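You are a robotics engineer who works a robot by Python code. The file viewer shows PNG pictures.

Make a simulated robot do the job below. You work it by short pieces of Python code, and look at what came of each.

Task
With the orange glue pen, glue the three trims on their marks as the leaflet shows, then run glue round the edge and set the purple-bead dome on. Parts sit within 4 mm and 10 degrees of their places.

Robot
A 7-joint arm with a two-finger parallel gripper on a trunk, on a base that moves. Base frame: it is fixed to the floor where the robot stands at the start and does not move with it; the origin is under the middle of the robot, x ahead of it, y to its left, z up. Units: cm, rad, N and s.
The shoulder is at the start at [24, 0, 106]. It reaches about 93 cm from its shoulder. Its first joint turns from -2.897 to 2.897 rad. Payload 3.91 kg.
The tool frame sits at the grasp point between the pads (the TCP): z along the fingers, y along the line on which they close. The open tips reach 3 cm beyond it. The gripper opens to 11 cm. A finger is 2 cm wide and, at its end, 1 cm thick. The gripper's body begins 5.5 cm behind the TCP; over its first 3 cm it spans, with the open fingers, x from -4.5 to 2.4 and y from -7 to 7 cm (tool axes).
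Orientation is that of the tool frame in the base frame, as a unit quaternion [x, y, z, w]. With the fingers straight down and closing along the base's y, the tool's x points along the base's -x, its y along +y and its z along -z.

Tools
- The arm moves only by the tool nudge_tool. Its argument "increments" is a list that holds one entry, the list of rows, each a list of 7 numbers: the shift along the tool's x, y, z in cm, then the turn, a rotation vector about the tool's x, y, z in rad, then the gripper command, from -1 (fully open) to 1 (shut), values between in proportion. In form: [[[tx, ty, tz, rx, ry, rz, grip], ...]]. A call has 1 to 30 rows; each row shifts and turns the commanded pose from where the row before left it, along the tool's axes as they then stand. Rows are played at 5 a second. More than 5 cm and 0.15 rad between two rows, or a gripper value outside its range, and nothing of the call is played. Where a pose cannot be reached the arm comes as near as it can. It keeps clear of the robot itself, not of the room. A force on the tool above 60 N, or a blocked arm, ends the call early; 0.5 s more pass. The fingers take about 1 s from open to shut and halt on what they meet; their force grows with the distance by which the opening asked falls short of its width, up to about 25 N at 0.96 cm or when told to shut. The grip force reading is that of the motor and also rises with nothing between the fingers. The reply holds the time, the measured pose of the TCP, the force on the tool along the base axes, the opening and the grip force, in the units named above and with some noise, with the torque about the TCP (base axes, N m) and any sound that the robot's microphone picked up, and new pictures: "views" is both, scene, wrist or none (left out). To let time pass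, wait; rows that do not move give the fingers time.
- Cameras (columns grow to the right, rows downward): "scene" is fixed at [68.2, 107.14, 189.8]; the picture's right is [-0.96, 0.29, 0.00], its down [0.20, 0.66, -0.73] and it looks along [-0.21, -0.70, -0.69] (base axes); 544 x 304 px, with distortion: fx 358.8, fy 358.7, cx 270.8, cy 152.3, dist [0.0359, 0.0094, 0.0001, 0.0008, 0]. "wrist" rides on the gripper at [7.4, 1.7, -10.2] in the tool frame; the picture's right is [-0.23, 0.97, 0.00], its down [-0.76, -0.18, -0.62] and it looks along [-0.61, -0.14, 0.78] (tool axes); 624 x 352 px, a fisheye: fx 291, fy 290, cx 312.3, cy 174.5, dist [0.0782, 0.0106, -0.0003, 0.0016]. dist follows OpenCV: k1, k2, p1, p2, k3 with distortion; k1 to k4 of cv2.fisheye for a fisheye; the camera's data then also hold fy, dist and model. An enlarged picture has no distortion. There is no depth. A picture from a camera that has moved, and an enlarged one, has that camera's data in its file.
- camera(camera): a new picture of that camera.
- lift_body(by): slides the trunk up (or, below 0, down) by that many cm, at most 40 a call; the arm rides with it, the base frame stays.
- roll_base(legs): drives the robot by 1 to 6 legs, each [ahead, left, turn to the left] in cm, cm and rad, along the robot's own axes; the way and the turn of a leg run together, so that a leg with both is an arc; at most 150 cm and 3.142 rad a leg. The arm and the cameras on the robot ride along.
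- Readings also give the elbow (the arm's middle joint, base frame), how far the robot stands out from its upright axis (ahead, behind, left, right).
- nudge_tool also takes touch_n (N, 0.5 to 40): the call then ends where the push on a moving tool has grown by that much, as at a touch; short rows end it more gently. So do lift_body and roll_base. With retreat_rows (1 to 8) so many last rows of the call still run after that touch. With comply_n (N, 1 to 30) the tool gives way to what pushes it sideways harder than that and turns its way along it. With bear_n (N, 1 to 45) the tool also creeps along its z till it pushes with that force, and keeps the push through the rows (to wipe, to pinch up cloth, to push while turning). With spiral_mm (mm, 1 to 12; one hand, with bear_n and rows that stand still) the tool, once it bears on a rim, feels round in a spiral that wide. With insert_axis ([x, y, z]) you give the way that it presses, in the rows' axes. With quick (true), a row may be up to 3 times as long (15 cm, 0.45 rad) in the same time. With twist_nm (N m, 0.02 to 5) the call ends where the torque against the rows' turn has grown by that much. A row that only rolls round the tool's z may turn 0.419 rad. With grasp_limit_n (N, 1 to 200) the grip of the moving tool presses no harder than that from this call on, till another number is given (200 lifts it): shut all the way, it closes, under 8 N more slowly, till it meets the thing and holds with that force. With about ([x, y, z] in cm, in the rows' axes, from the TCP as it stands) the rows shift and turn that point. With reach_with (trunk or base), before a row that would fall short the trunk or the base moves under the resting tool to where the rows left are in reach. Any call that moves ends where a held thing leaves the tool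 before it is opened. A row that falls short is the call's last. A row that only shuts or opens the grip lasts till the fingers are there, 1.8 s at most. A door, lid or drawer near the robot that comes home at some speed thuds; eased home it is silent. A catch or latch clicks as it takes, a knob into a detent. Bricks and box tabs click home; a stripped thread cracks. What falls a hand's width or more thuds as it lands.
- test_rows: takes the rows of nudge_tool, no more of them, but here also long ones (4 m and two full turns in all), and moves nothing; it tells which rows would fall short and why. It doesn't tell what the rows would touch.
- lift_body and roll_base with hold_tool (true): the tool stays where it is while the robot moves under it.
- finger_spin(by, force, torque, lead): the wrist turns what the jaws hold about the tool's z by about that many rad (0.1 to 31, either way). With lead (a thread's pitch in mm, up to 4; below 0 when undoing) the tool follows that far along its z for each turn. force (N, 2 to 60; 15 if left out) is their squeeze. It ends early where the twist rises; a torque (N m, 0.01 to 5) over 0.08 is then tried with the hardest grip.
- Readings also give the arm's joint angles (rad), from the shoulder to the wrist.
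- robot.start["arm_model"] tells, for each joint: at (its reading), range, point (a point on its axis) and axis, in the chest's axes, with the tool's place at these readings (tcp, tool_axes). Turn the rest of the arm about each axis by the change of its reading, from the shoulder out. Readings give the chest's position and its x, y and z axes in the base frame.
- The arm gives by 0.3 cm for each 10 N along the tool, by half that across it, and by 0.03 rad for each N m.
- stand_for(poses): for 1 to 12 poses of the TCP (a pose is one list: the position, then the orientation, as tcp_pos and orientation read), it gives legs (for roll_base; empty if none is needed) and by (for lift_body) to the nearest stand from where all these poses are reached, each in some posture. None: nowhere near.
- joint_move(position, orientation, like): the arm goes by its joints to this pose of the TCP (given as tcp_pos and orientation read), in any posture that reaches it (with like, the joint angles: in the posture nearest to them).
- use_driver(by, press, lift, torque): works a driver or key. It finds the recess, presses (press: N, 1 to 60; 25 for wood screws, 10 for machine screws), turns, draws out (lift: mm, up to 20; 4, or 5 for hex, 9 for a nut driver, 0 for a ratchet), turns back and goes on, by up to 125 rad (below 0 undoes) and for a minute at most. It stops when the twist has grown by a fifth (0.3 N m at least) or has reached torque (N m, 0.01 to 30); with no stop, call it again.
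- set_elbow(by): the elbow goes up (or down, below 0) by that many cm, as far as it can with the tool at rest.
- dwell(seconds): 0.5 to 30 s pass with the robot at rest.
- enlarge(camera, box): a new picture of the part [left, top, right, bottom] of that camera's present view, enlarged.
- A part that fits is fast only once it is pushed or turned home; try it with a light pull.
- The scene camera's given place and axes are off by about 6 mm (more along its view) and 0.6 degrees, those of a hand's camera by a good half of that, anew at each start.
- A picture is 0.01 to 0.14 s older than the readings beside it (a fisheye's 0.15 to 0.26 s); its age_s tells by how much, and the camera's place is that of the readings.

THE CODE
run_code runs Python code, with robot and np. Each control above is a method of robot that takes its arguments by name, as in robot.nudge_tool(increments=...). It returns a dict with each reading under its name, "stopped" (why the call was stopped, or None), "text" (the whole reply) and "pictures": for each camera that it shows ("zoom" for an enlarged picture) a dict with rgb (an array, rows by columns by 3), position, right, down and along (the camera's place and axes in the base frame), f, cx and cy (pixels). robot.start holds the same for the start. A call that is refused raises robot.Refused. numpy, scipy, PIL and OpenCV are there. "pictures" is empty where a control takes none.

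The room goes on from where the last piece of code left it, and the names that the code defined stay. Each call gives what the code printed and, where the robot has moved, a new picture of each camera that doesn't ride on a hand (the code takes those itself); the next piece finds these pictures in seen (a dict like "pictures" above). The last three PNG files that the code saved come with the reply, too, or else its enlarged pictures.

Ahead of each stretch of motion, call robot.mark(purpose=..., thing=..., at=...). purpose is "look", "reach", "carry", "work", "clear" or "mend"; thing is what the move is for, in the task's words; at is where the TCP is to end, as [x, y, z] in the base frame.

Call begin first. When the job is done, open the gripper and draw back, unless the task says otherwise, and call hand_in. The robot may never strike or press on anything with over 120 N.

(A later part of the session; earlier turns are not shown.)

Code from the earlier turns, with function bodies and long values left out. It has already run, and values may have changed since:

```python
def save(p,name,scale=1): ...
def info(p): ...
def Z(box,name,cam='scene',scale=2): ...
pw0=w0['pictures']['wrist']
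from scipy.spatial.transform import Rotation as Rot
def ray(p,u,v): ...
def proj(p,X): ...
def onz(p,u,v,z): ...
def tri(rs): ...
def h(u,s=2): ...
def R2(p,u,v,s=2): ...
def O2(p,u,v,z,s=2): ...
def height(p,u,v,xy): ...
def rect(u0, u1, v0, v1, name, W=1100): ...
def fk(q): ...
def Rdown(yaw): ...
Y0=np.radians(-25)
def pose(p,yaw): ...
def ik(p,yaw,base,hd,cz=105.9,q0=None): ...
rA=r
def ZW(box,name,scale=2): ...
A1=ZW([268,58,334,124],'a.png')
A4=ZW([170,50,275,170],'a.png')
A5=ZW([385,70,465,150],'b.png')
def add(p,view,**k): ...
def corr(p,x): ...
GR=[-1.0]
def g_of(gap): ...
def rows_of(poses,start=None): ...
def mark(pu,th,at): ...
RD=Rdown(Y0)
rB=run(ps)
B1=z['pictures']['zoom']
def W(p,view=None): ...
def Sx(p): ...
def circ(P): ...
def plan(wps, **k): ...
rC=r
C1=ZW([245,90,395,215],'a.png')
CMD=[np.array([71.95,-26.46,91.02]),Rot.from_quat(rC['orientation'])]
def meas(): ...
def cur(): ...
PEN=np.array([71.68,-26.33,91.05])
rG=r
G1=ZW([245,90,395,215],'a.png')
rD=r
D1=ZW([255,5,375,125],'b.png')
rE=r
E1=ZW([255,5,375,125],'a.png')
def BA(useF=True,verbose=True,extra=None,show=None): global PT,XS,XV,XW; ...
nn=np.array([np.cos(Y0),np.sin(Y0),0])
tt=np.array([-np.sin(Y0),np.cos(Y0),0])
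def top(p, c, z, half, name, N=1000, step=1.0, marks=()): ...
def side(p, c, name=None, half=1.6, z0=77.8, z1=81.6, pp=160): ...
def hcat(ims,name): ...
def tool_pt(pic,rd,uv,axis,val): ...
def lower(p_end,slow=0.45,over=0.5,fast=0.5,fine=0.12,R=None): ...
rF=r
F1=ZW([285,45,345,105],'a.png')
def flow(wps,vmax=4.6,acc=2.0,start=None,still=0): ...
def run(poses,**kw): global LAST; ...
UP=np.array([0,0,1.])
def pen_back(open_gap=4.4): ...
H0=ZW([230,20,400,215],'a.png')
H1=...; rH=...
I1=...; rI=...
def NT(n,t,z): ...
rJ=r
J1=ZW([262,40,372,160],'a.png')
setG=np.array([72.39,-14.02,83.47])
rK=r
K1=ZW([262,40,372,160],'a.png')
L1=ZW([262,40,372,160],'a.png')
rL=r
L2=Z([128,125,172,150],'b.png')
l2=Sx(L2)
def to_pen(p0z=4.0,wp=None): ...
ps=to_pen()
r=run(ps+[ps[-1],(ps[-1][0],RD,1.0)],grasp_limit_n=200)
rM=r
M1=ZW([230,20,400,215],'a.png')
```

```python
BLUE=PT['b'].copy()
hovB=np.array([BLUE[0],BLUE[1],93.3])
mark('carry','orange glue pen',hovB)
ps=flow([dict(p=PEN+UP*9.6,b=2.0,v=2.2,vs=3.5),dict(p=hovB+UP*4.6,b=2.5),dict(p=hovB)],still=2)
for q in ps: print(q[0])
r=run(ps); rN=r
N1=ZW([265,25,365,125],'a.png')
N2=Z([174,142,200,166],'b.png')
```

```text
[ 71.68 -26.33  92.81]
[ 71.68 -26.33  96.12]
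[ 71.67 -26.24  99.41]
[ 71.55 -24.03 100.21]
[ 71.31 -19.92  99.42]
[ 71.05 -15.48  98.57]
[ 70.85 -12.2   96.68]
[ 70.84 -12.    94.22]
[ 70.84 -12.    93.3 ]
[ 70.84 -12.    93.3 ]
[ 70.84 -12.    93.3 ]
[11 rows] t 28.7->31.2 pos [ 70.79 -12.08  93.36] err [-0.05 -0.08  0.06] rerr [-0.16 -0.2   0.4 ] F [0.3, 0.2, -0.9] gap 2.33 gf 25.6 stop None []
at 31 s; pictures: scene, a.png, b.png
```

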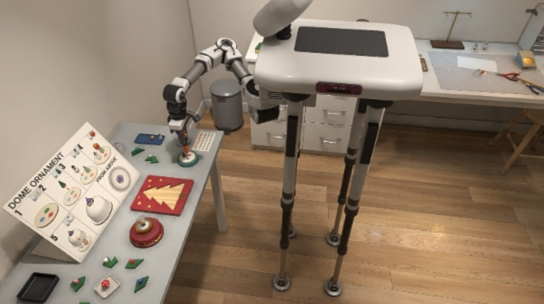

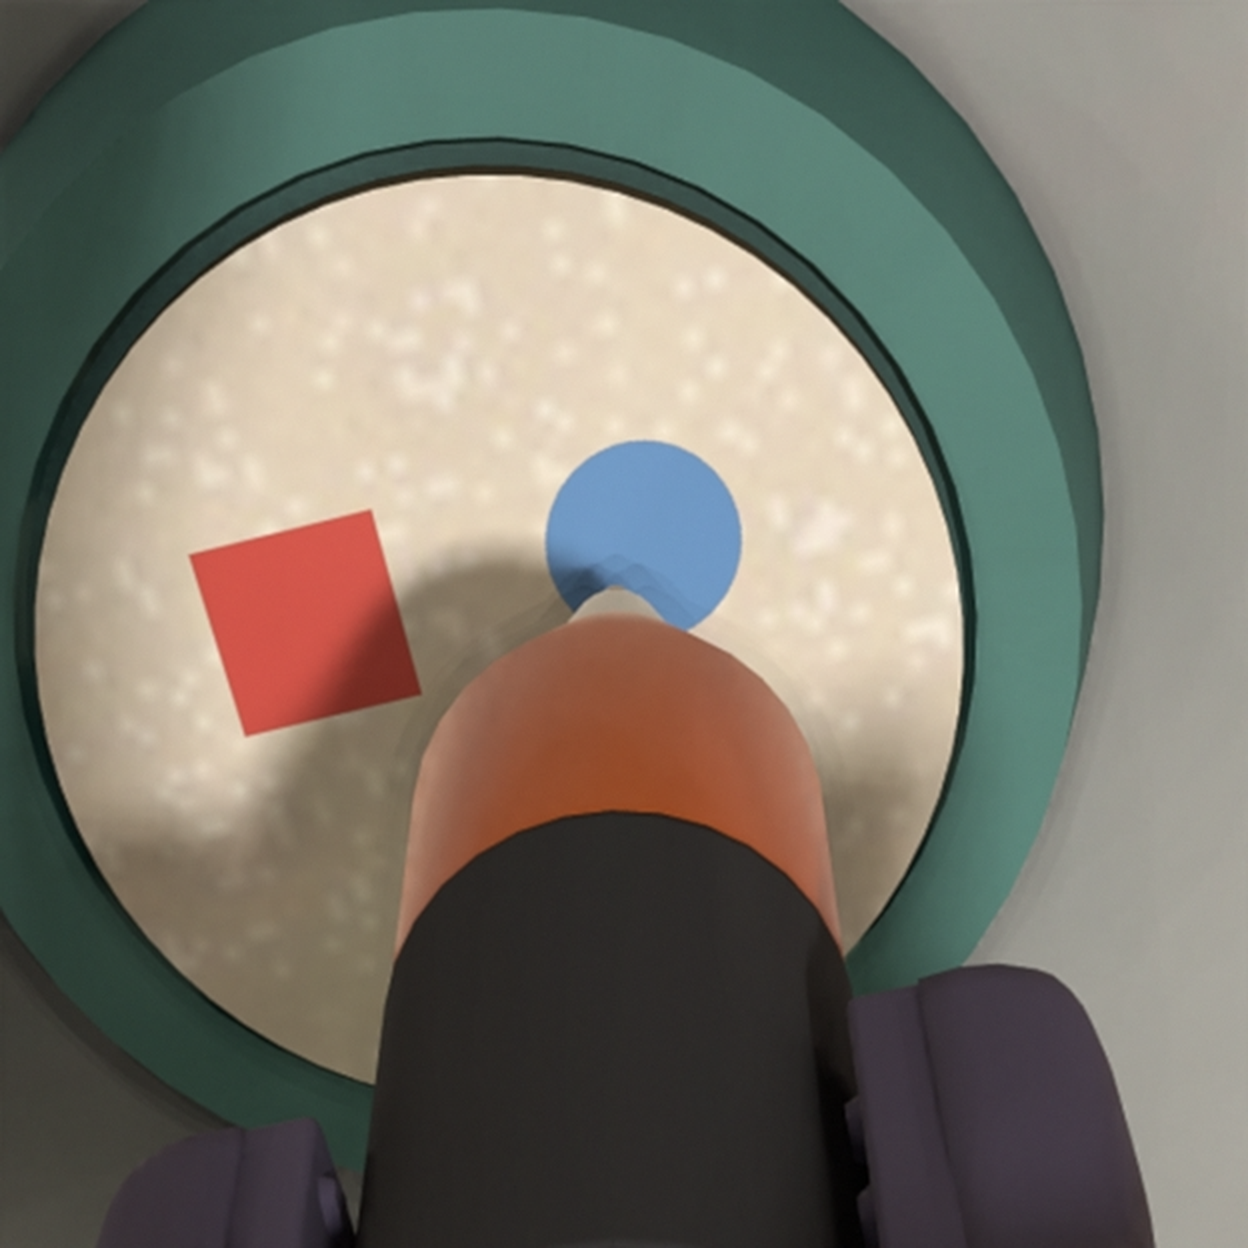

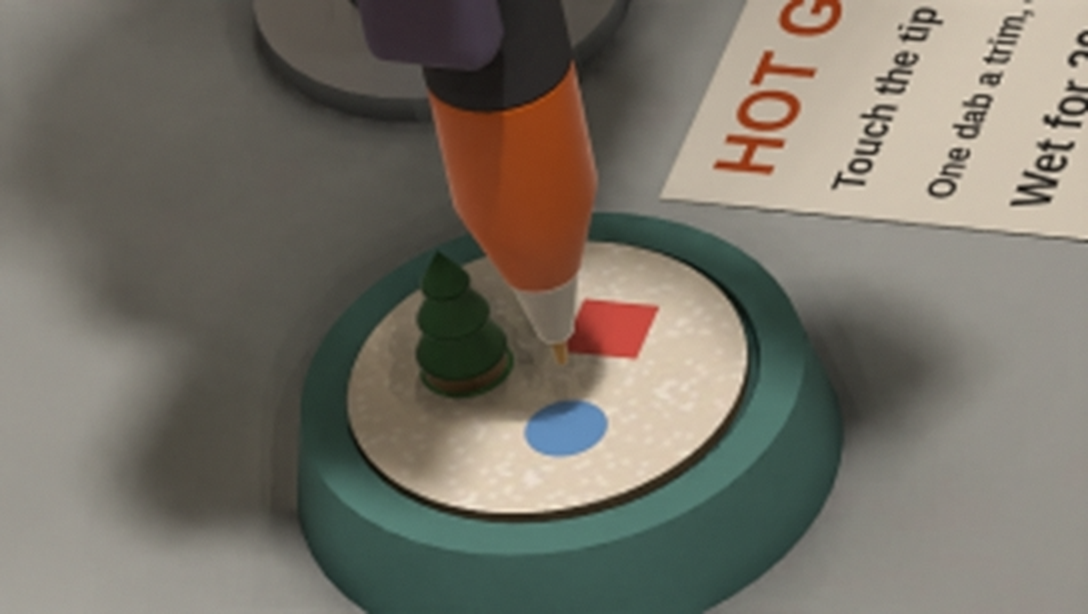

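```python
n1=W(N1); noz,e=tri([R2(n1,617,598),R2(Sx(N2),562,361)]); p,R=meas(); print('noz',noz,e,'in tool',R.inv().apply(noz-p))
bl=O2(n1,644,540,80.04); print('blue',bl,O2(Sx(N2),566,428,80.04),PT['b'])
for n,uv in dict(r1=(246,737),r2=(190,555),r3=(371,509),r4=(422,693)).items(): print(n,O2(n1,*uv,80.04)-PT[n],)
print('disc',circ([O2(n1,*uv,80.04) for uv in [(35,630),(490,175),(963,630),(160,310),(820,305),(170,965),(880,905)]]))
BOXES=[((-1,1),(-3.7,3.7),(-5.5,3)),((-4.5,2.4),(-7.2,7.2),(-8.5,-5.5)),((-4.6,4.6),(-7.2,7.2),(-12,-8.5)),((2,9.6),(-0.5,3.9),(-14,-8.0)),((-4.6,4.6),(-4.6,4.6),(-24,-12))]
OBST=np.array([[71.7,-26.38,z,1.25] for z in np.arange(85,92.8,.5)]+[[71.7,-26.38,z,.4] for z in (94,94.7,95.45)]+[[71.7,-26.38,z,1.8] for z in np.arange(79,83.5,.7)])
def clear(ps,obst=OBST,start=None,skipfing=0):
    out=[]; p0,R0=cur() if start is None else start[:2]
    for k,(p,R,g) in enumerate(ps):
        m=99
        for s in (.33,.66,1):
            q=p0+(p-p0)*s; Rq=Rot.from_rotvec((R*R0.inv()).as_rotvec()*s)*R0; X=Rq.inv().apply(obst[:,:3]-q)
            for b in (BOXES[1:] if k<skipfing else BOXES):
                b=np.array(b); d=np.linalg.norm(np.maximum(0,np.maximum(b[:,0]-X,X-b[:,1])),axis=1)-obst[:,3]; m=min(m,d.min())
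        out.append(round(float(m),1)); p0,R0=p,R
    return out
def yaw(d): return Rdown(Y0+np.radians(d))
SNOW=np.array([81.71,-31.85,82.0]); hovS=SNOW+UP*3.2
st=(PEN+UP*.12,RD,g_of(4.4))
psS=flow([dict(p=PEN+UP*2.2+nn*0.8,b=1.5),dict(p=PEN+UP*3+nn*4.5,R=RD,b=1.5),dict(p=SNOW+UP*10.5,R=yaw(-40),g=g_of(2.3),b=3),dict(p=hovS,R=yaw(-66))],start=st,still=2)
for q,c in zip(psS,clear(psS,start=st,skipfing=3)): print(q[0],round(np.degrees((q[1]*RD.inv()).as_rotvec()[2])),round(q[2],2),c)
st2=(SNOW,yaw(-66),1.0); hovB2=np.array([bl[0],bl[1],80.04+3.55+1.3])
psS2=flow([dict(p=SNOW+UP*5,b=2.5),dict(p=NT(85,16,88.3),R=yaw(-52),b=5),dict(p=NT(73,20.5,88.8),R=yaw(-22),b=3),dict(p=hovB2+UP*3,R=yaw(-15),b=1.5),dict(p=hovB2)],start=st2,still=2)
for q,c in zip(psS2,clear(psS2,start=st2)): print(q[0],round(np.degrees((q[1]*RD.inv()).as_rotvec()[2])),round(q[2],2),c)
print(bl@nn,bl@tt)
```

```text
noz [ 70.69 -12.03  81.53] [0.07, 0.07] in tool [ 0.16  0.02 11.82]
blue [ 70.81 -11.91  80.04] [ 70.93 -12.02  80.04] [ 70.84 -12.    80.04]
r1 [-0.03  0.09  0.  ]
r2 [-0.03  0.09  0.  ]
r3 [-0.03  0.09  0.  ]
r4 [-0.03  0.09  0.01]
disc (array([ 70.95, -13.36]), np.float64(3.3862547724295635))
[ 72.33 -26.63  92.66] 0 0.2 1.3
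[ 75.18 -27.98  93.86] -1 0.2 2.7
[ 76.99 -28.98  93.73] -8 0.58 4.0
[ 78.12 -29.67  93.43] -16 0.58 4.0
[ 79.26 -30.36  93.14] -24 0.58 5.1
[ 80.29 -30.99  92.68] -31 0.58 5.9
[ 81.11 -31.48  91.88] -39 0.58 6.0
[ 81.61 -31.79  90.56] -46 0.58 4.8
[ 81.71 -31.85  88.58] -54 0.58 3.1
[ 81.71 -31.85  86.75] -60 0.58 2.5
[ 81.71 -31.85  85.62] -64 0.58 2.1
[ 81.71 -31.85  85.2 ] -66 0.58 2.0
[ 81.71 -31.85  85.2 ] -66 0.58 2.0
[ 81.71 -31.85  85.2 ] -66 0.58 2.0
[ 81.71 -31.85  83.64] -66 1.0 1.7
[ 81.9  -30.91  86.75] -65 1.0 1.8
[ 82.72 -26.8   87.63] -59 1.0 2.1
[ 82.88 -22.6   88.11] -52 1.0 2.7
[ 81.55 -19.38  88.4 ] -45 1.0 3.3
[ 79.42 -16.96  88.54] -37 1.0 3.1
[ 77.16 -14.66  88.67] -30 1.0 3.1
[ 74.6  -12.63  88.63] -22 1.0 3.8
[ 71.41 -11.96  87.83] -16 1.0 4.6
[ 70.81 -11.91  85.74] -15 1.0 5.0
[ 70.81 -11.91  84.89] -15 1.0 5.1
[ 70.81 -11.91  84.89] -15 1.0 5.1
[ 70.81 -11.91  84.89] -15 1.0 5.1
69.2077488463289 19.131356539392634
at 31 s; pictures: none, as the robot has not moved
```

```python
dabB=np.array([CMD[0][0]+0.08,CMD[0][1]+0.08,91.76])
mark('work','glue dab on the blue mark',dabB)
r=run(lower(dabB,slow=0.35),touch_n=1.5); rO=r
O1=ZW([285,45,345,105],'a.png')
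O2_=Z([177,150,195,166],'b.png')
```

```text
[11 rows] t 31.2->33.4 pos [ 70.91 -11.95  91.74] err [-0.01 -0.03  0.  ] rerr [-0.16 -0.2   0.4 ] F [-0.5, -0.2, -0.1] gap 2.33 gf 25.3 stop stopped in row 8: the force on the tool changed by as much as was asked; the commanded pose now lies on the row's line, as far along as the tool got []
at 33 s; pictures: scene, a.png, b.png
```

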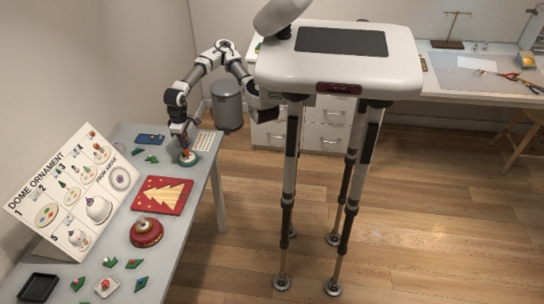

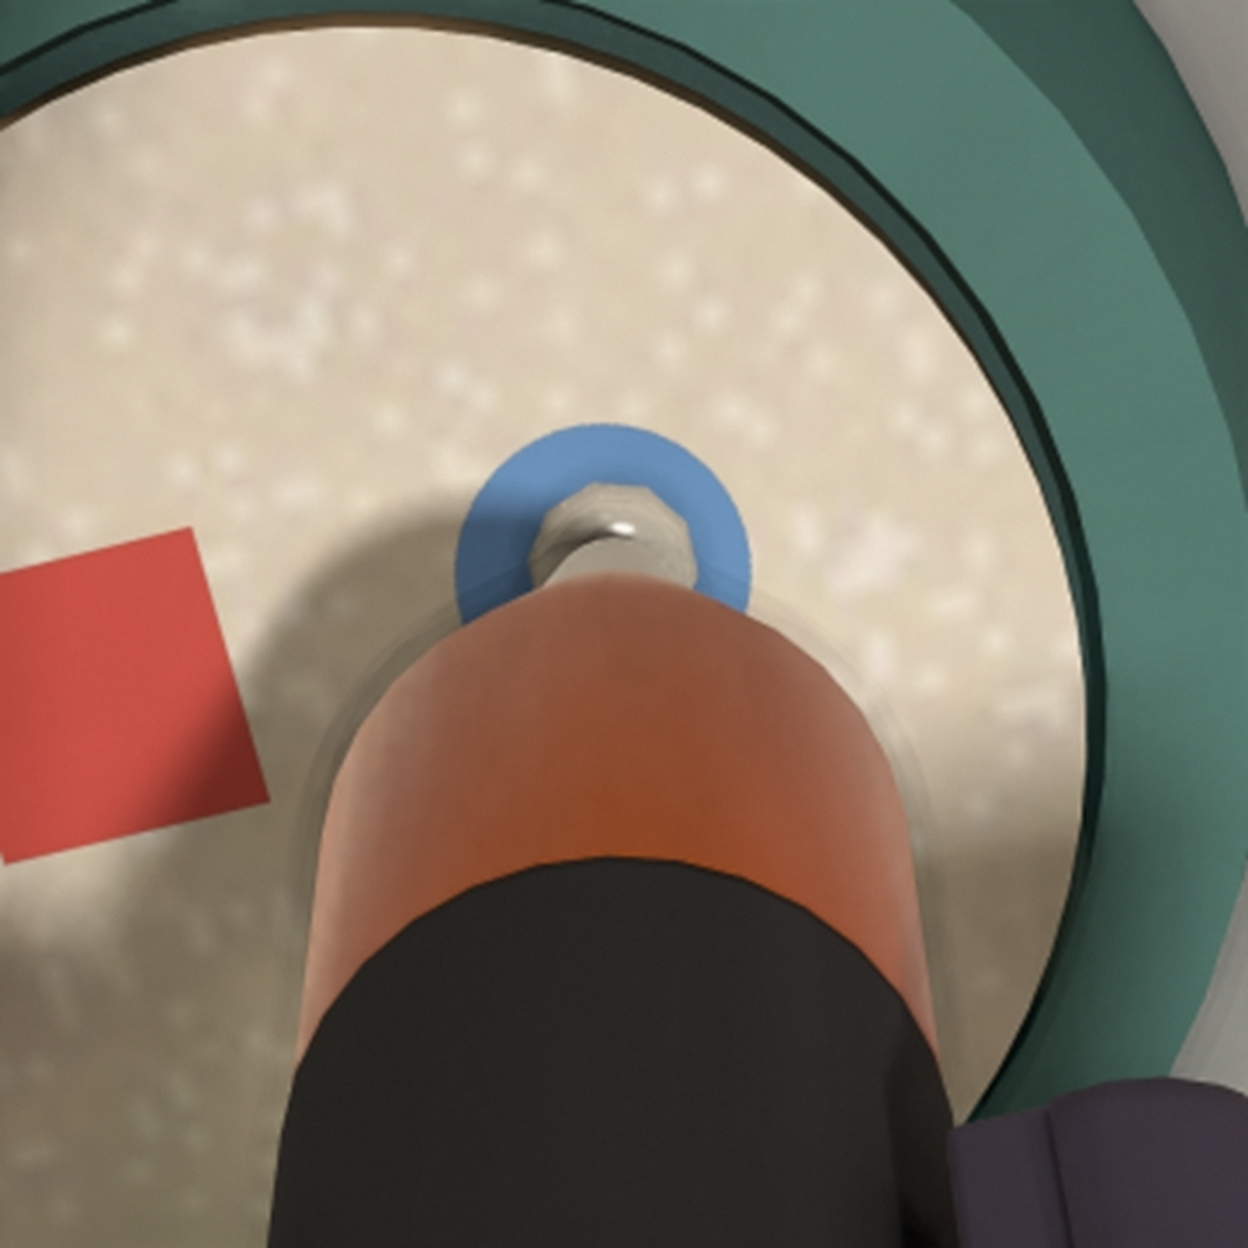

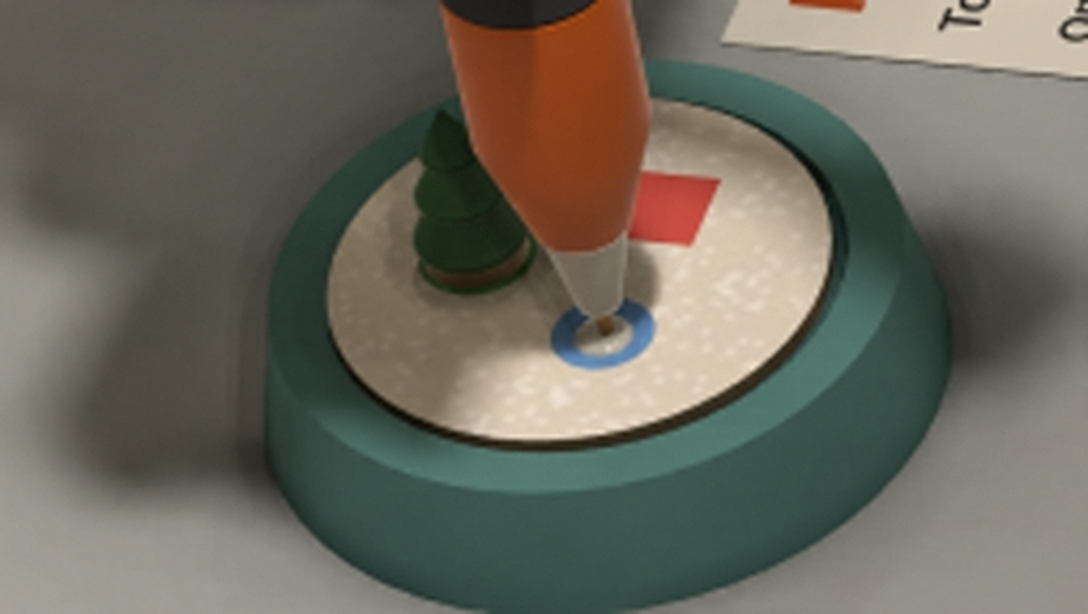

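```python
def pen_back(open_gap=4.4,at=None,top=99.6):
    p0=CMD[0]; at=PEN if at is None else at
    ps=flow([dict(p=p0+UP*(top-p0[2]),b=4.2),dict(p=at+UP*9.2,R=RD,b=1.6,v=1.5),dict(p=at+UP*0.12,vs=3.0)])
    return ps+[(ps[-1][0],ps[-1][1],g_of(open_gap))]
at=PEN+[0.07,-0.08,0]
mark('carry','orange glue pen',at)
r=run(pen_back(at=at))
P0=ZW([230,20,400,215],'a.png')
ok=(r['stopped'] is None) and abs(r['force'][2])<5 and r['finger_gap']>3.5
if ok:
    mark('reach','snowman trim',hovS)
    r=run(flow([dict(p=at+UP*2.2+nn*0.8,b=1.5),dict(p=at+UP*3+nn*4.5,R=RD,b=1.5),dict(p=SNOW+UP*10.5,R=yaw(-40),g=g_of(2.3),b=3),dict(p=hovS,R=yaw(-66))],still=2)); rP=r
    P1=ZW([255,45,375,165],'b.png')
    wP=robot.camera(camera='wrist')['pictures']['wrist']; save(wP,'c.png',2)
```

```text
[11 rows] t 33.4->36.0 pos [ 71.67 -26.64  91.39] err [-0.08 -0.23  0.22] rerr [-0.25 -0.06  0.4 ] F [0.0, -1.6, 1.0] gap 4.44 gf 0.1 stop None []
[14 rows] t 36.0->38.9 pos [ 81.81 -31.78  85.32] err [0.1  0.07 0.12] rerr [-0.32  0.16  0.35] F [0.3, 0.1, 0.0] gap 2.32 gf 0.0 stop None []
at 39 s; pictures: scene, a.png, b.png, c.png
```

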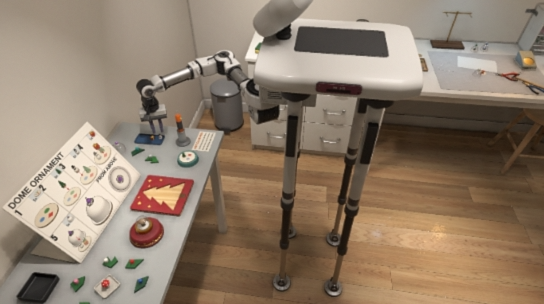

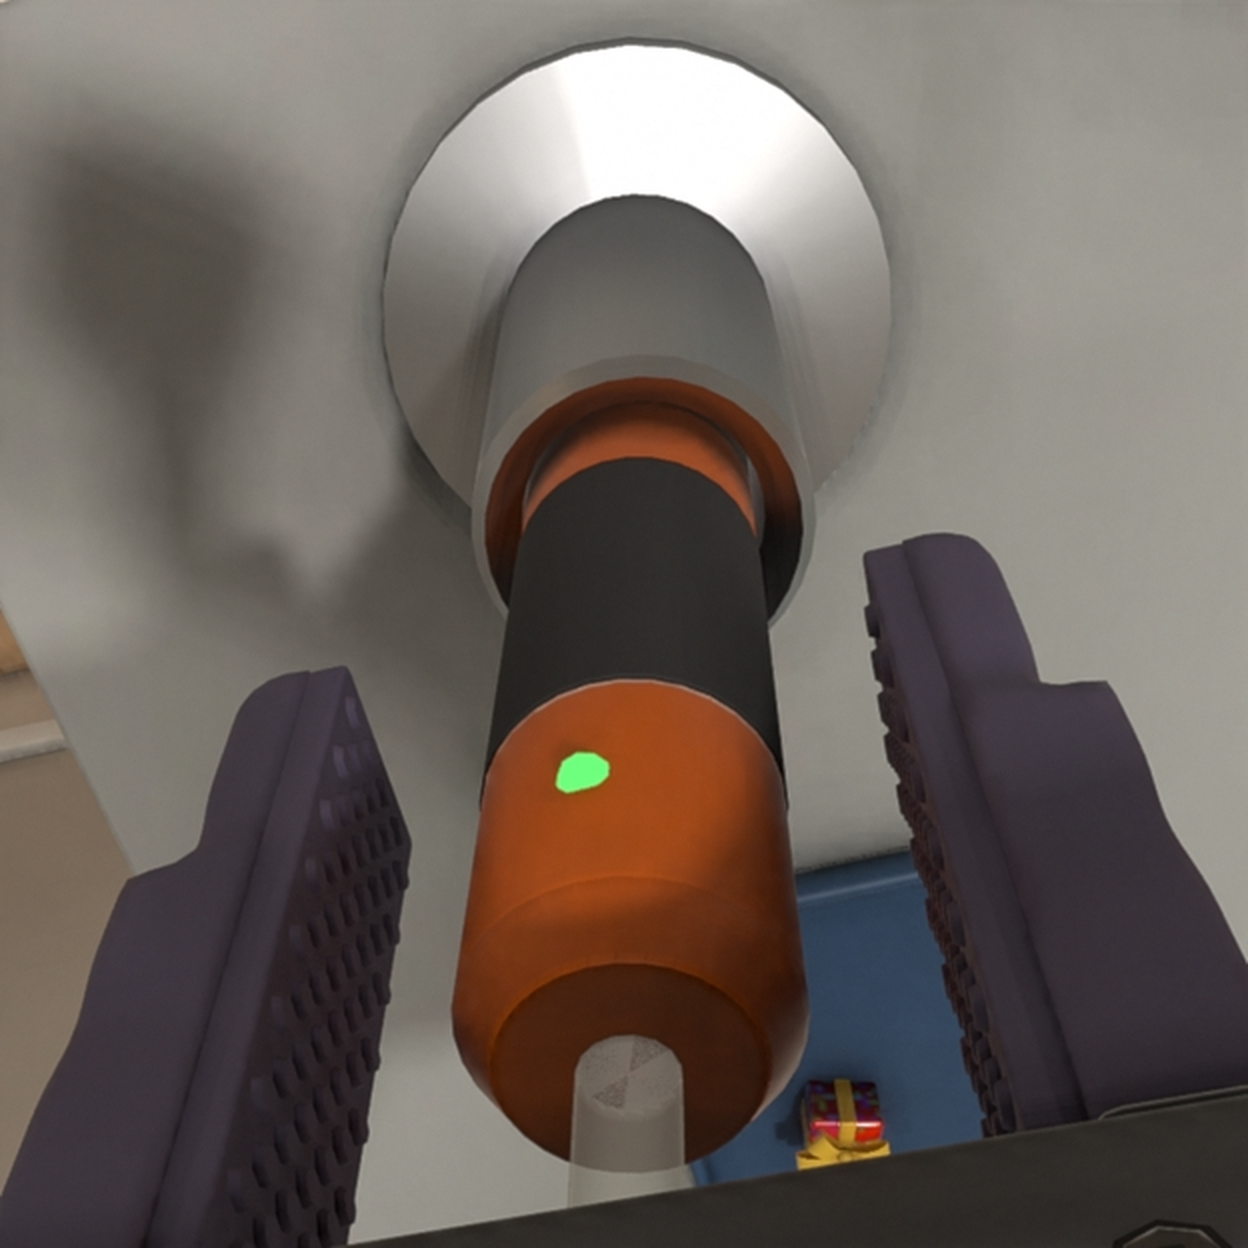

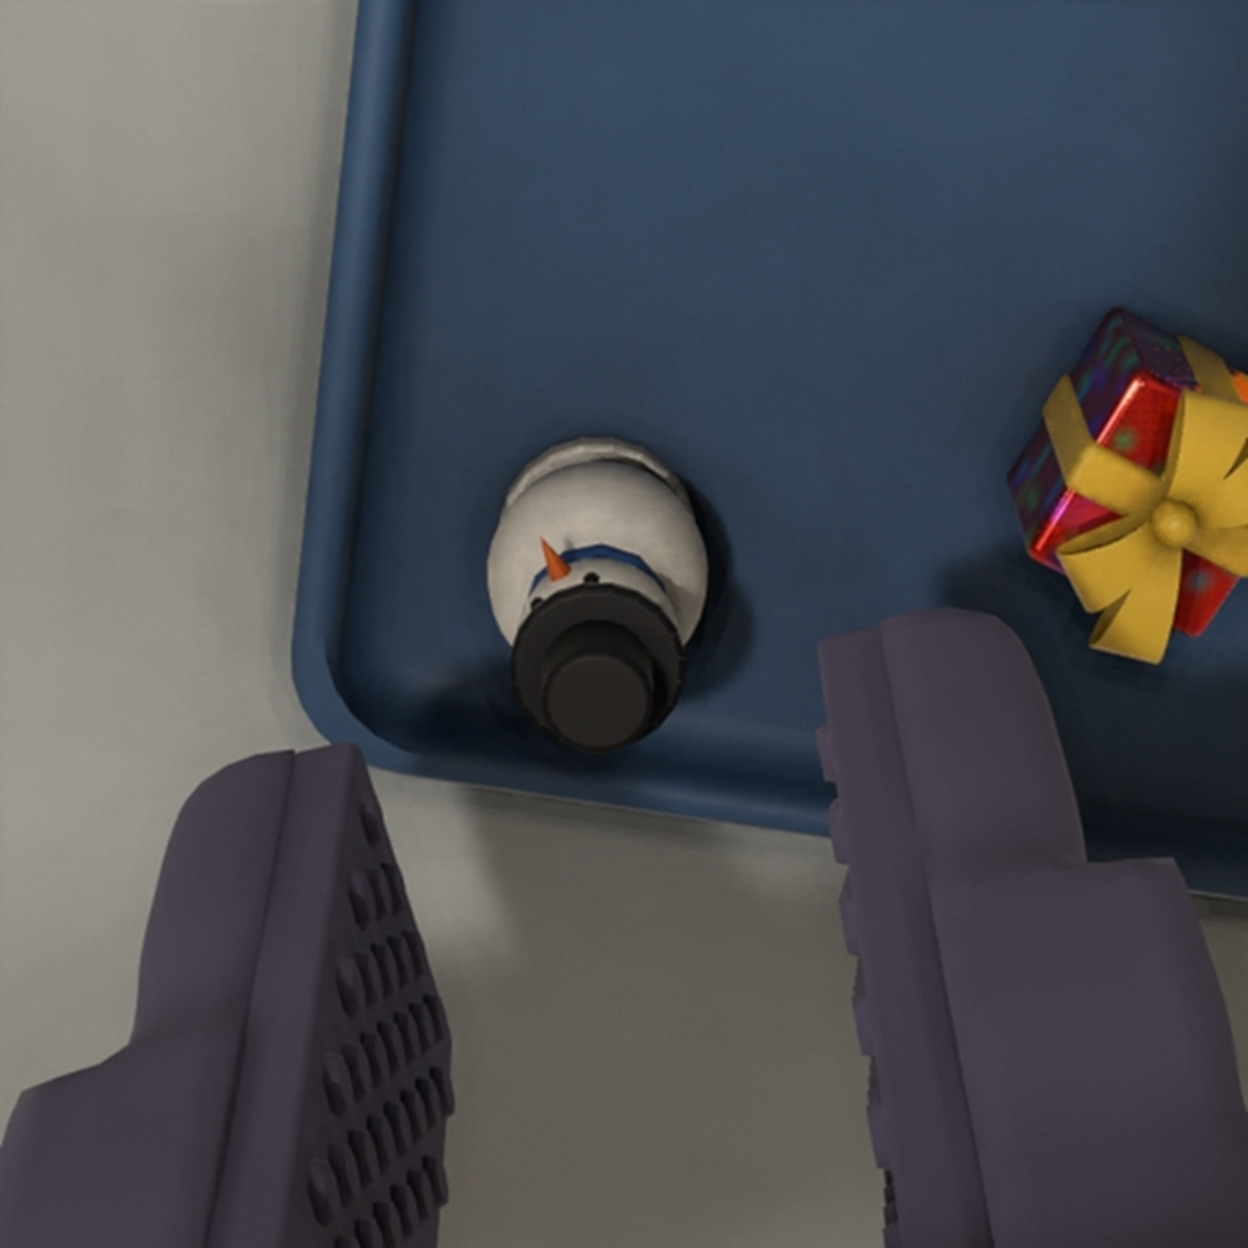

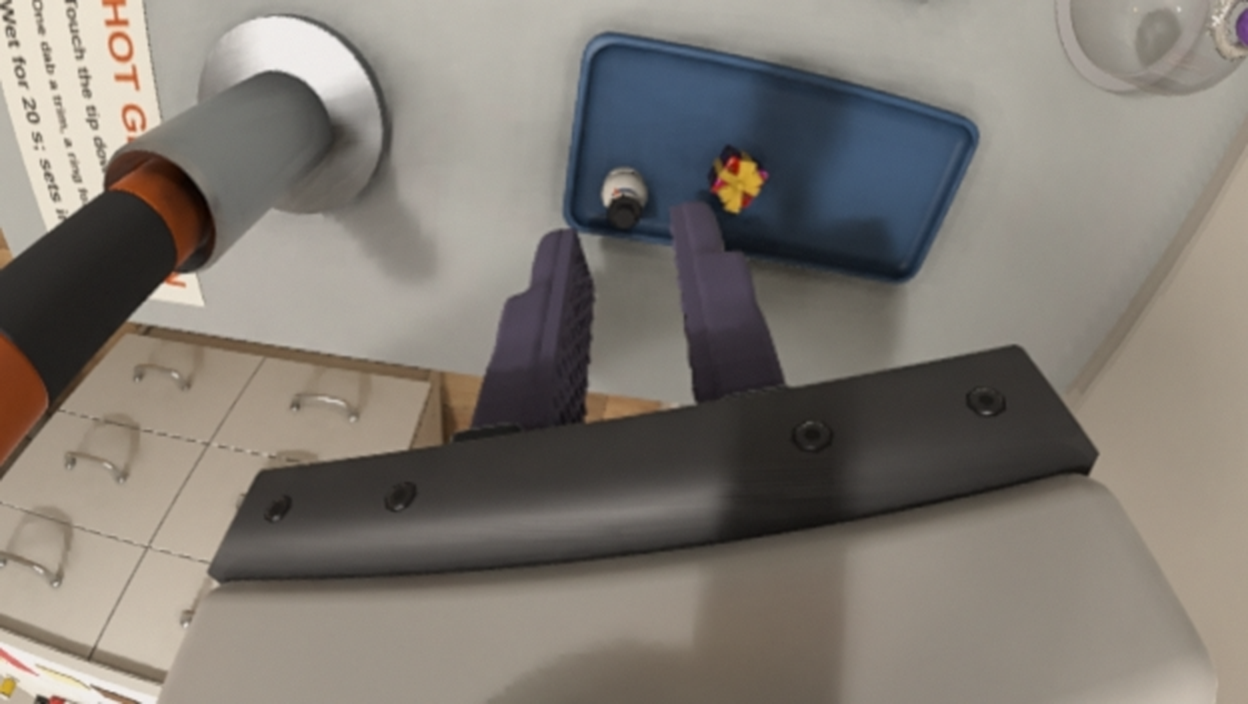

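```python
p1=W(P1); p,R=meas()
hat=O2(p1,597,700,80.8); print('hat',hat,'tri',tri([R2(p1,597,700),R2(l2,767,221)]))
print('body',O2(p1,598,570,79.15),np.linalg.norm(O2(p1,487,570,79.15)-O2(p1,709,570,79.15)))
print('base',circ([O2(p1,*uv,78.45) for uv in [(506,497),(540,453),(600,437),(660,457),(690,497)]]))
nose=O2(p1,541,537,80.02); hc=O2(p1,597,667,80.42); print('nose',nose,hc,np.degrees(np.arctan2(*(nose-hat)[1::-1])))
e1_,e2_=O2(p1,591,578,80.26),O2(p1,537,604,80.26); print(np.degrees(np.arctan2(*((e1_+e2_)/2-hat)[1::-1])),np.degrees(np.arctan2(*(e1_-e2_)[1::-1]))+90)
print('in tool',R.inv().apply(hat-p),'gift corner',R.inv().apply(O2(p1,1008,481,78.45)-p))
P2=ZW([340,60,400,120],'a.png')
P3=ZW([525,0,624,60],'b.png')
P4=ZW([590,0,624,30],'c.png')
```

```text
hat [ 81.6  -31.57  80.8 ] tri (array([ 81.65, -31.4 ,  81.16]), [0.01, 0.01])
body [ 81.62 -31.49  79.15] 1.4018714181562526
base (array([ 81.6 , -31.54]), np.float64(0.6431460404154329))
nose [ 81.43 -30.84  80.02] [ 81.6  -31.55  80.42] 102.5843399505397
100.3535171603857 102.93587044642187
in tool [ 0.23 -0.2   4.52] gift corner [0.01 2.46 6.86]
at 39 s; pictures: a.png, b.png, c.png
```

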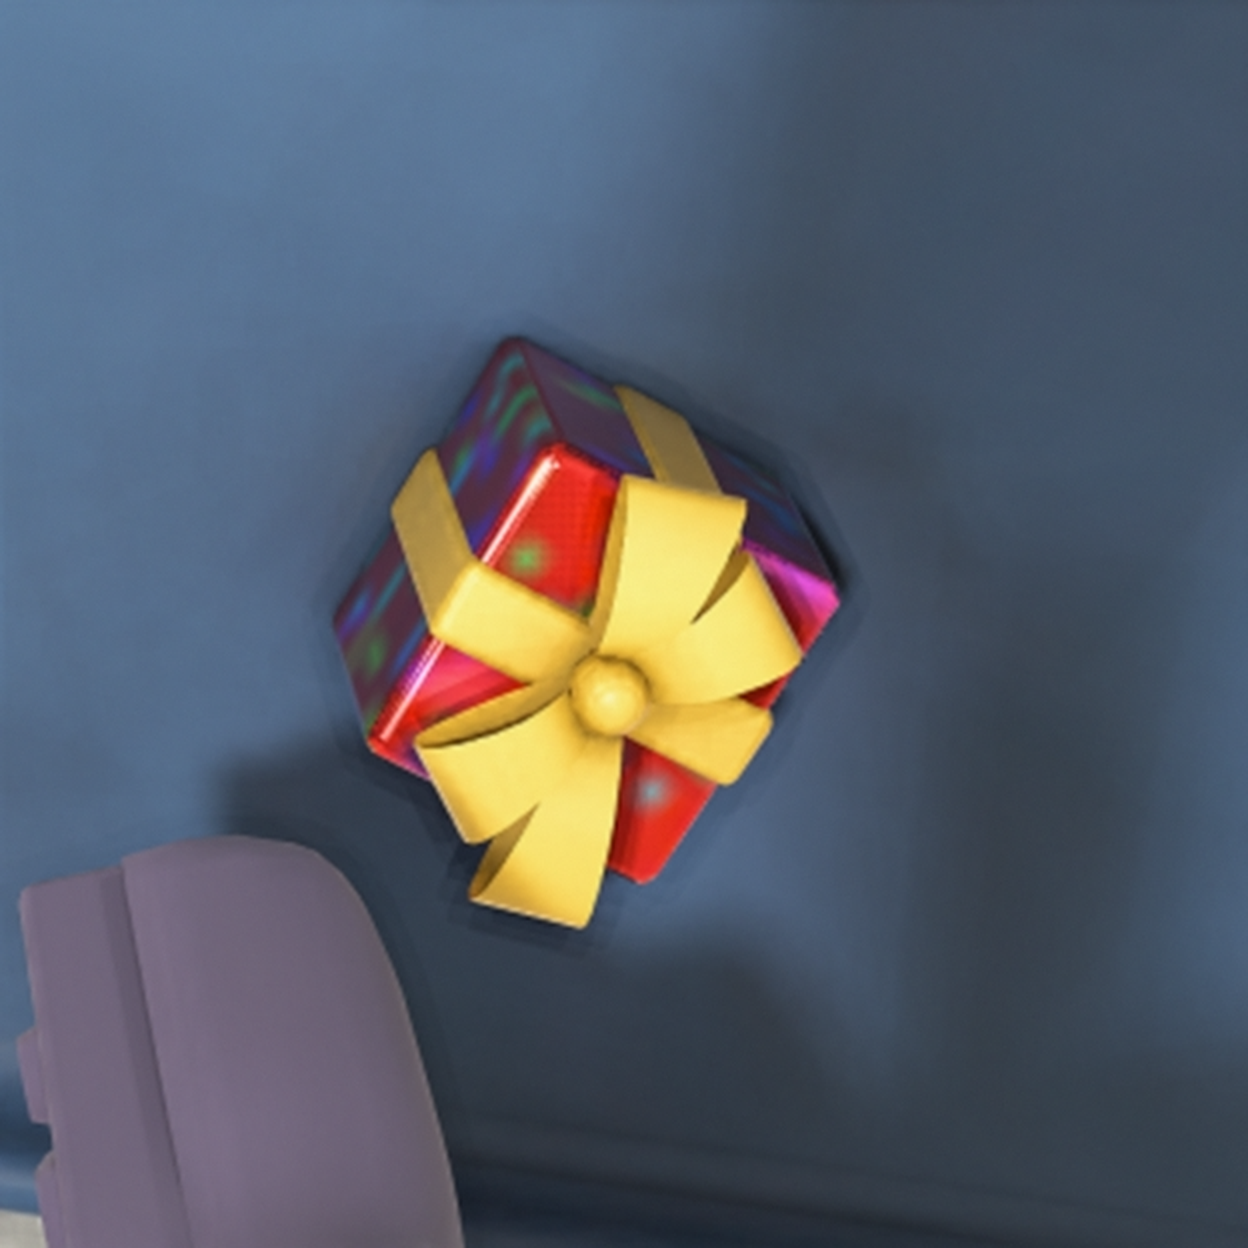

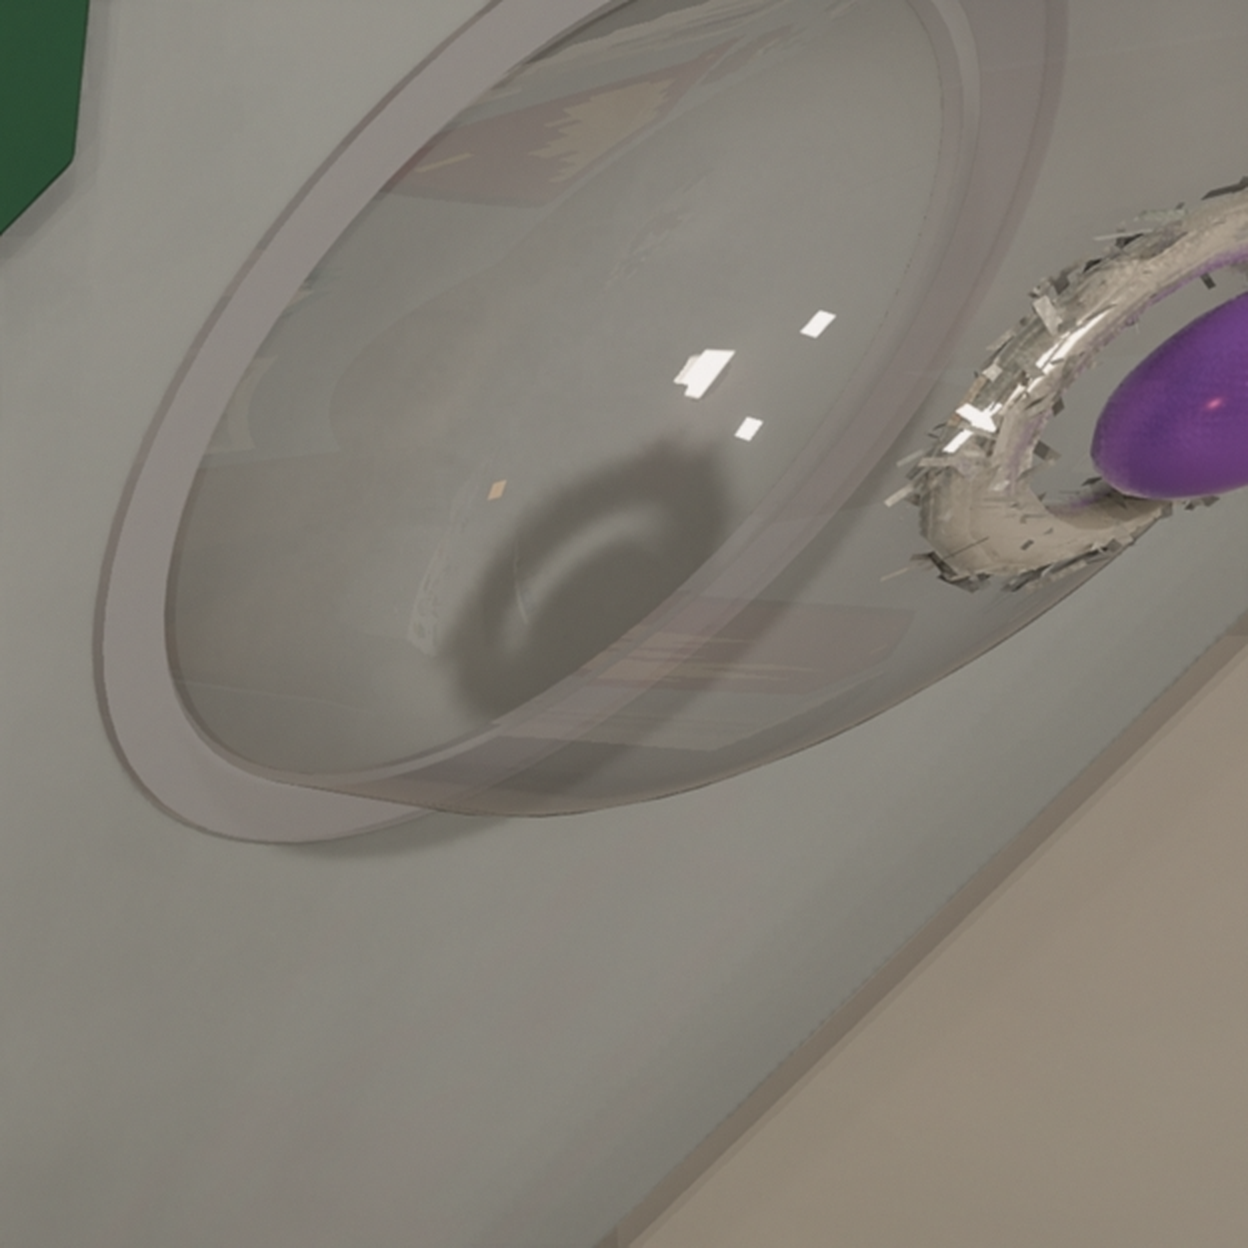

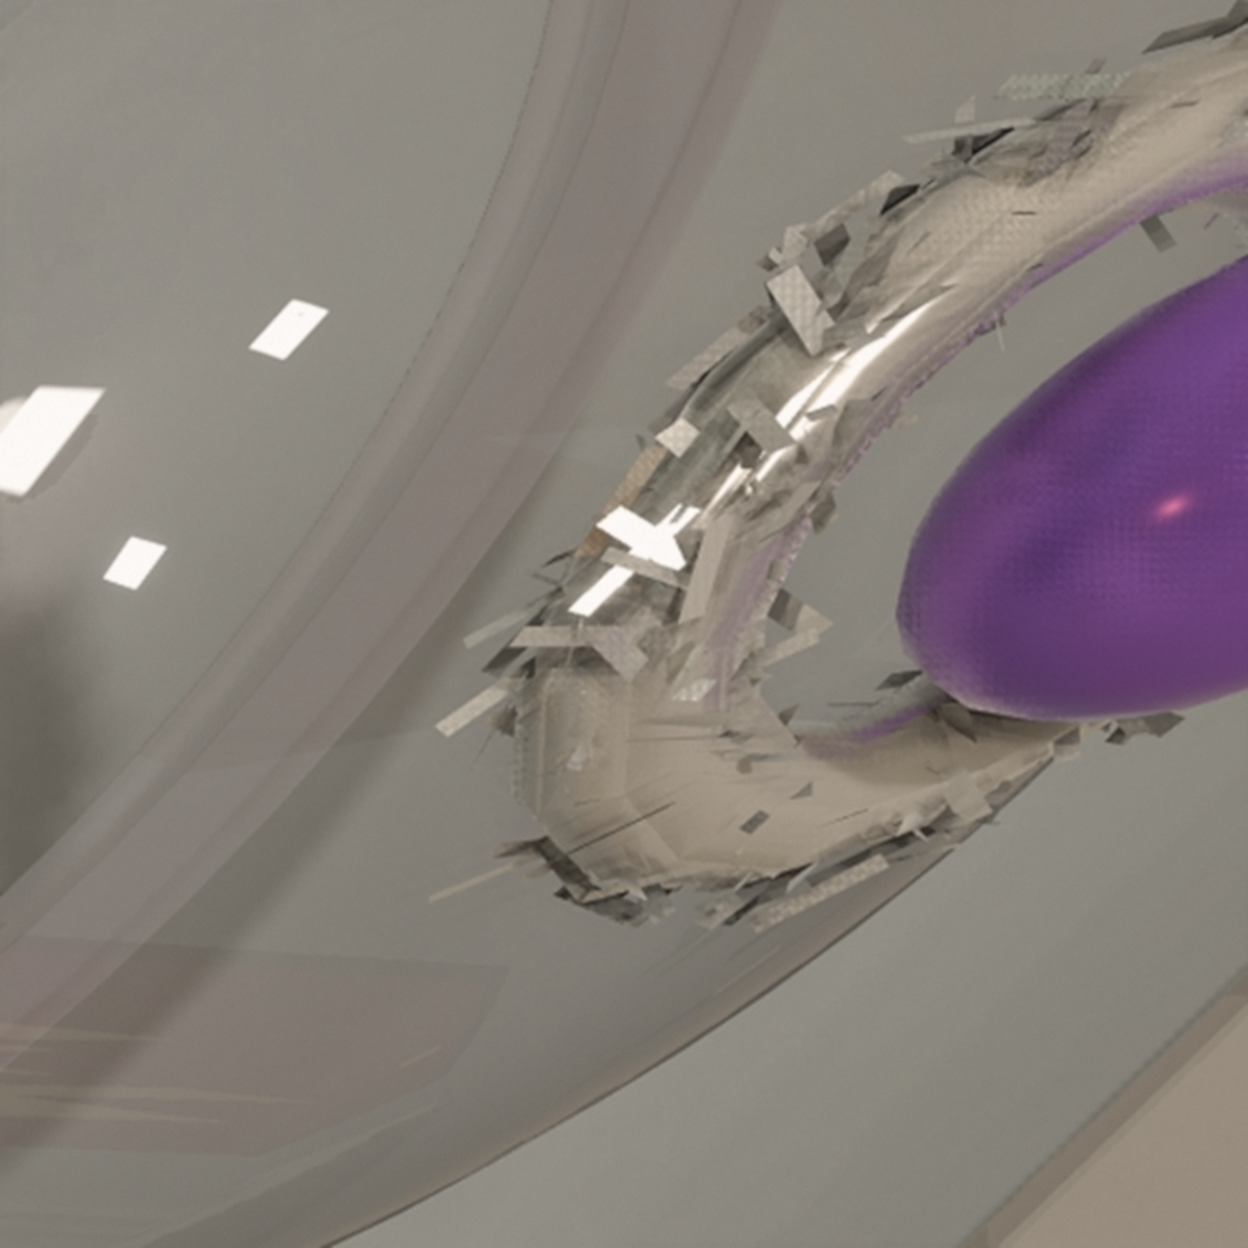

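```python
pairs=[(pw0,robot.start),(A1,rA),(B1,rB),(C1,rC),(G1,rG),(D1,rD),(E1,rE),(F1,rF),(H1,rH),(I1,rI),(J1,rJ),(K1,rK),(L1,rL),(M1,rM),(N1,rN),(O1,rO),(P1,rP)]
ts=[];Rs=[]
for p,rd in pairs:
    R=Rot.from_quat(rd['orientation']); ts.append(R.inv().apply(p['position']-np.array(rd['tcp_pos']))); Rs.append((R.inv()*Rot.from_matrix(np.stack([p['right'],p['down'],p['along']],1))).as_quat())
ts=np.array(ts); MT=ts.mean(0); MR=Rot.from_quat(Rs).mean(); print(MT,ts.std(0),np.degrees((Rot.from_quat(Rs)*MR.inv()).as_rotvec().std(0)))
def TC(p):  # the picture with its camera in the tool frame
    q=dict(p); q['position']=MT; q['right'],q['down'],q['along']=MR.as_matrix().T; return corr(q,XW)
def TP(p,uv,z): return O2(TC(p),*uv,z)
for nm,p,a,b in [('A',None,None,None),('C',C1,(127,366),(993,177)),('G',G1,(358,317),(744,232)),('J',J1,(419,775),(713,711)),('P',P1,(357,742),(818,641)),('H',H1,(326,749),(836,635))]:
    if p is None: a,b=TP(A4,(588,875),3),TP(A5,(492,353),3)
    else: a,b=TP(p,a,3),TP(p,b,3)
    print(nm,a,b,'mid',(a+b)/2)
print('tree in hand',circ([TP(J1,uv,3.55-0.35) for uv in [(466,875),(520,775),(608,752),(690,779),(483,815),(474,925)]]))
print('snow',TP(P1,(597,700),85.32-80.8),TP(P1,(598,570),85.32-79.15))
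print('pen top',TP(G1,(591,1001),-2.7),TP(M1,(624,1116),-2.67))
```

```text
[  7.39   1.89 -10.25] [0.09 0.08 0.1 ] [0.07 0.09 0.07]
A [ 0.91 -5.53  3.  ] [0.91 5.58 3.  ] mid [0.91 0.02 3.  ]
C [ 0.92 -2.8   3.  ] [0.92 2.83 3.  ] mid [0.92 0.01 3.  ]
G [ 0.91 -1.24  3.  ] [0.91 1.27 3.  ] mid [0.91 0.02 3.  ]
J [ 0.91 -0.77  3.  ] [0.91 0.82 3.  ] mid [0.91 0.02 3.  ]
P [ 0.9  -1.22  3.  ] [0.91 1.26 3.  ] mid [0.91 0.02 3.  ]
H [ 0.91 -1.11  3.  ] [0.92 1.16 3.  ] mid [0.91 0.02 3.  ]
tree in hand (array([-0.02,  0.01]), np.float64(0.765608275502462))
snow [ 0.13 -0.1   4.52] [ 0.22 -0.08  6.17]
pen top [-0.05  0.02 -2.7 ] [ 0.15  0.03 -2.67]
at 39 s; pictures: none, as the robot has not moved
```

```python
RS=yaw(-66)
g1=CMD[0]+RS.apply([0.15,-0.09,0]); g1[2]=81.98
mark('reach','snowman trim',g1)
p0=CMD[0]; ps=[(p0+(g1-p0)*np.array([min(1,s*2),min(1,s*2),s]),RS,GR[0]) for s in (.155,.31,.465,.62,.775,.9,.97,1)]
r=run(ps,touch_n=2.5)
Q0=ZW([275,75,355,165],'a.png')
g2=CMD[0].copy()
if r['tcp_pos'][2]<81.95: g2[2]+=81.99-r['tcp_pos'][2]
print(g2)
if r['tcp_pos'][2]<82.1:
    r=run([(g2,RS,1.0),(g2,RS,1.0)],grasp_limit_n=10); rQ=r
    Q1=ZW([275,75,355,165],'b.png')
    Q2=Z([138,125,170,150],'c.png')
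```

```text
[8 rows] t 38.9->40.7 pos [ 81.61 -31.69  82.07] err [-0.01  0.01  0.09] rerr [-0.32  0.16  0.35] F [-0.2, -0.3, -0.5] gap 2.32 gf 0.1 stop None []
[ 81.62 -31.7   81.98]
[2 rows] t 40.7->42.4 pos [ 81.61 -31.68  82.07] err [-0.01  0.02  0.09] rerr [-0.32  0.16  0.35] F [0.3, 1.1, -0.3] gap 1.31 gf 7.6 stop None []
at 42 s; pictures: scene, a.png, b.png, c.png
```

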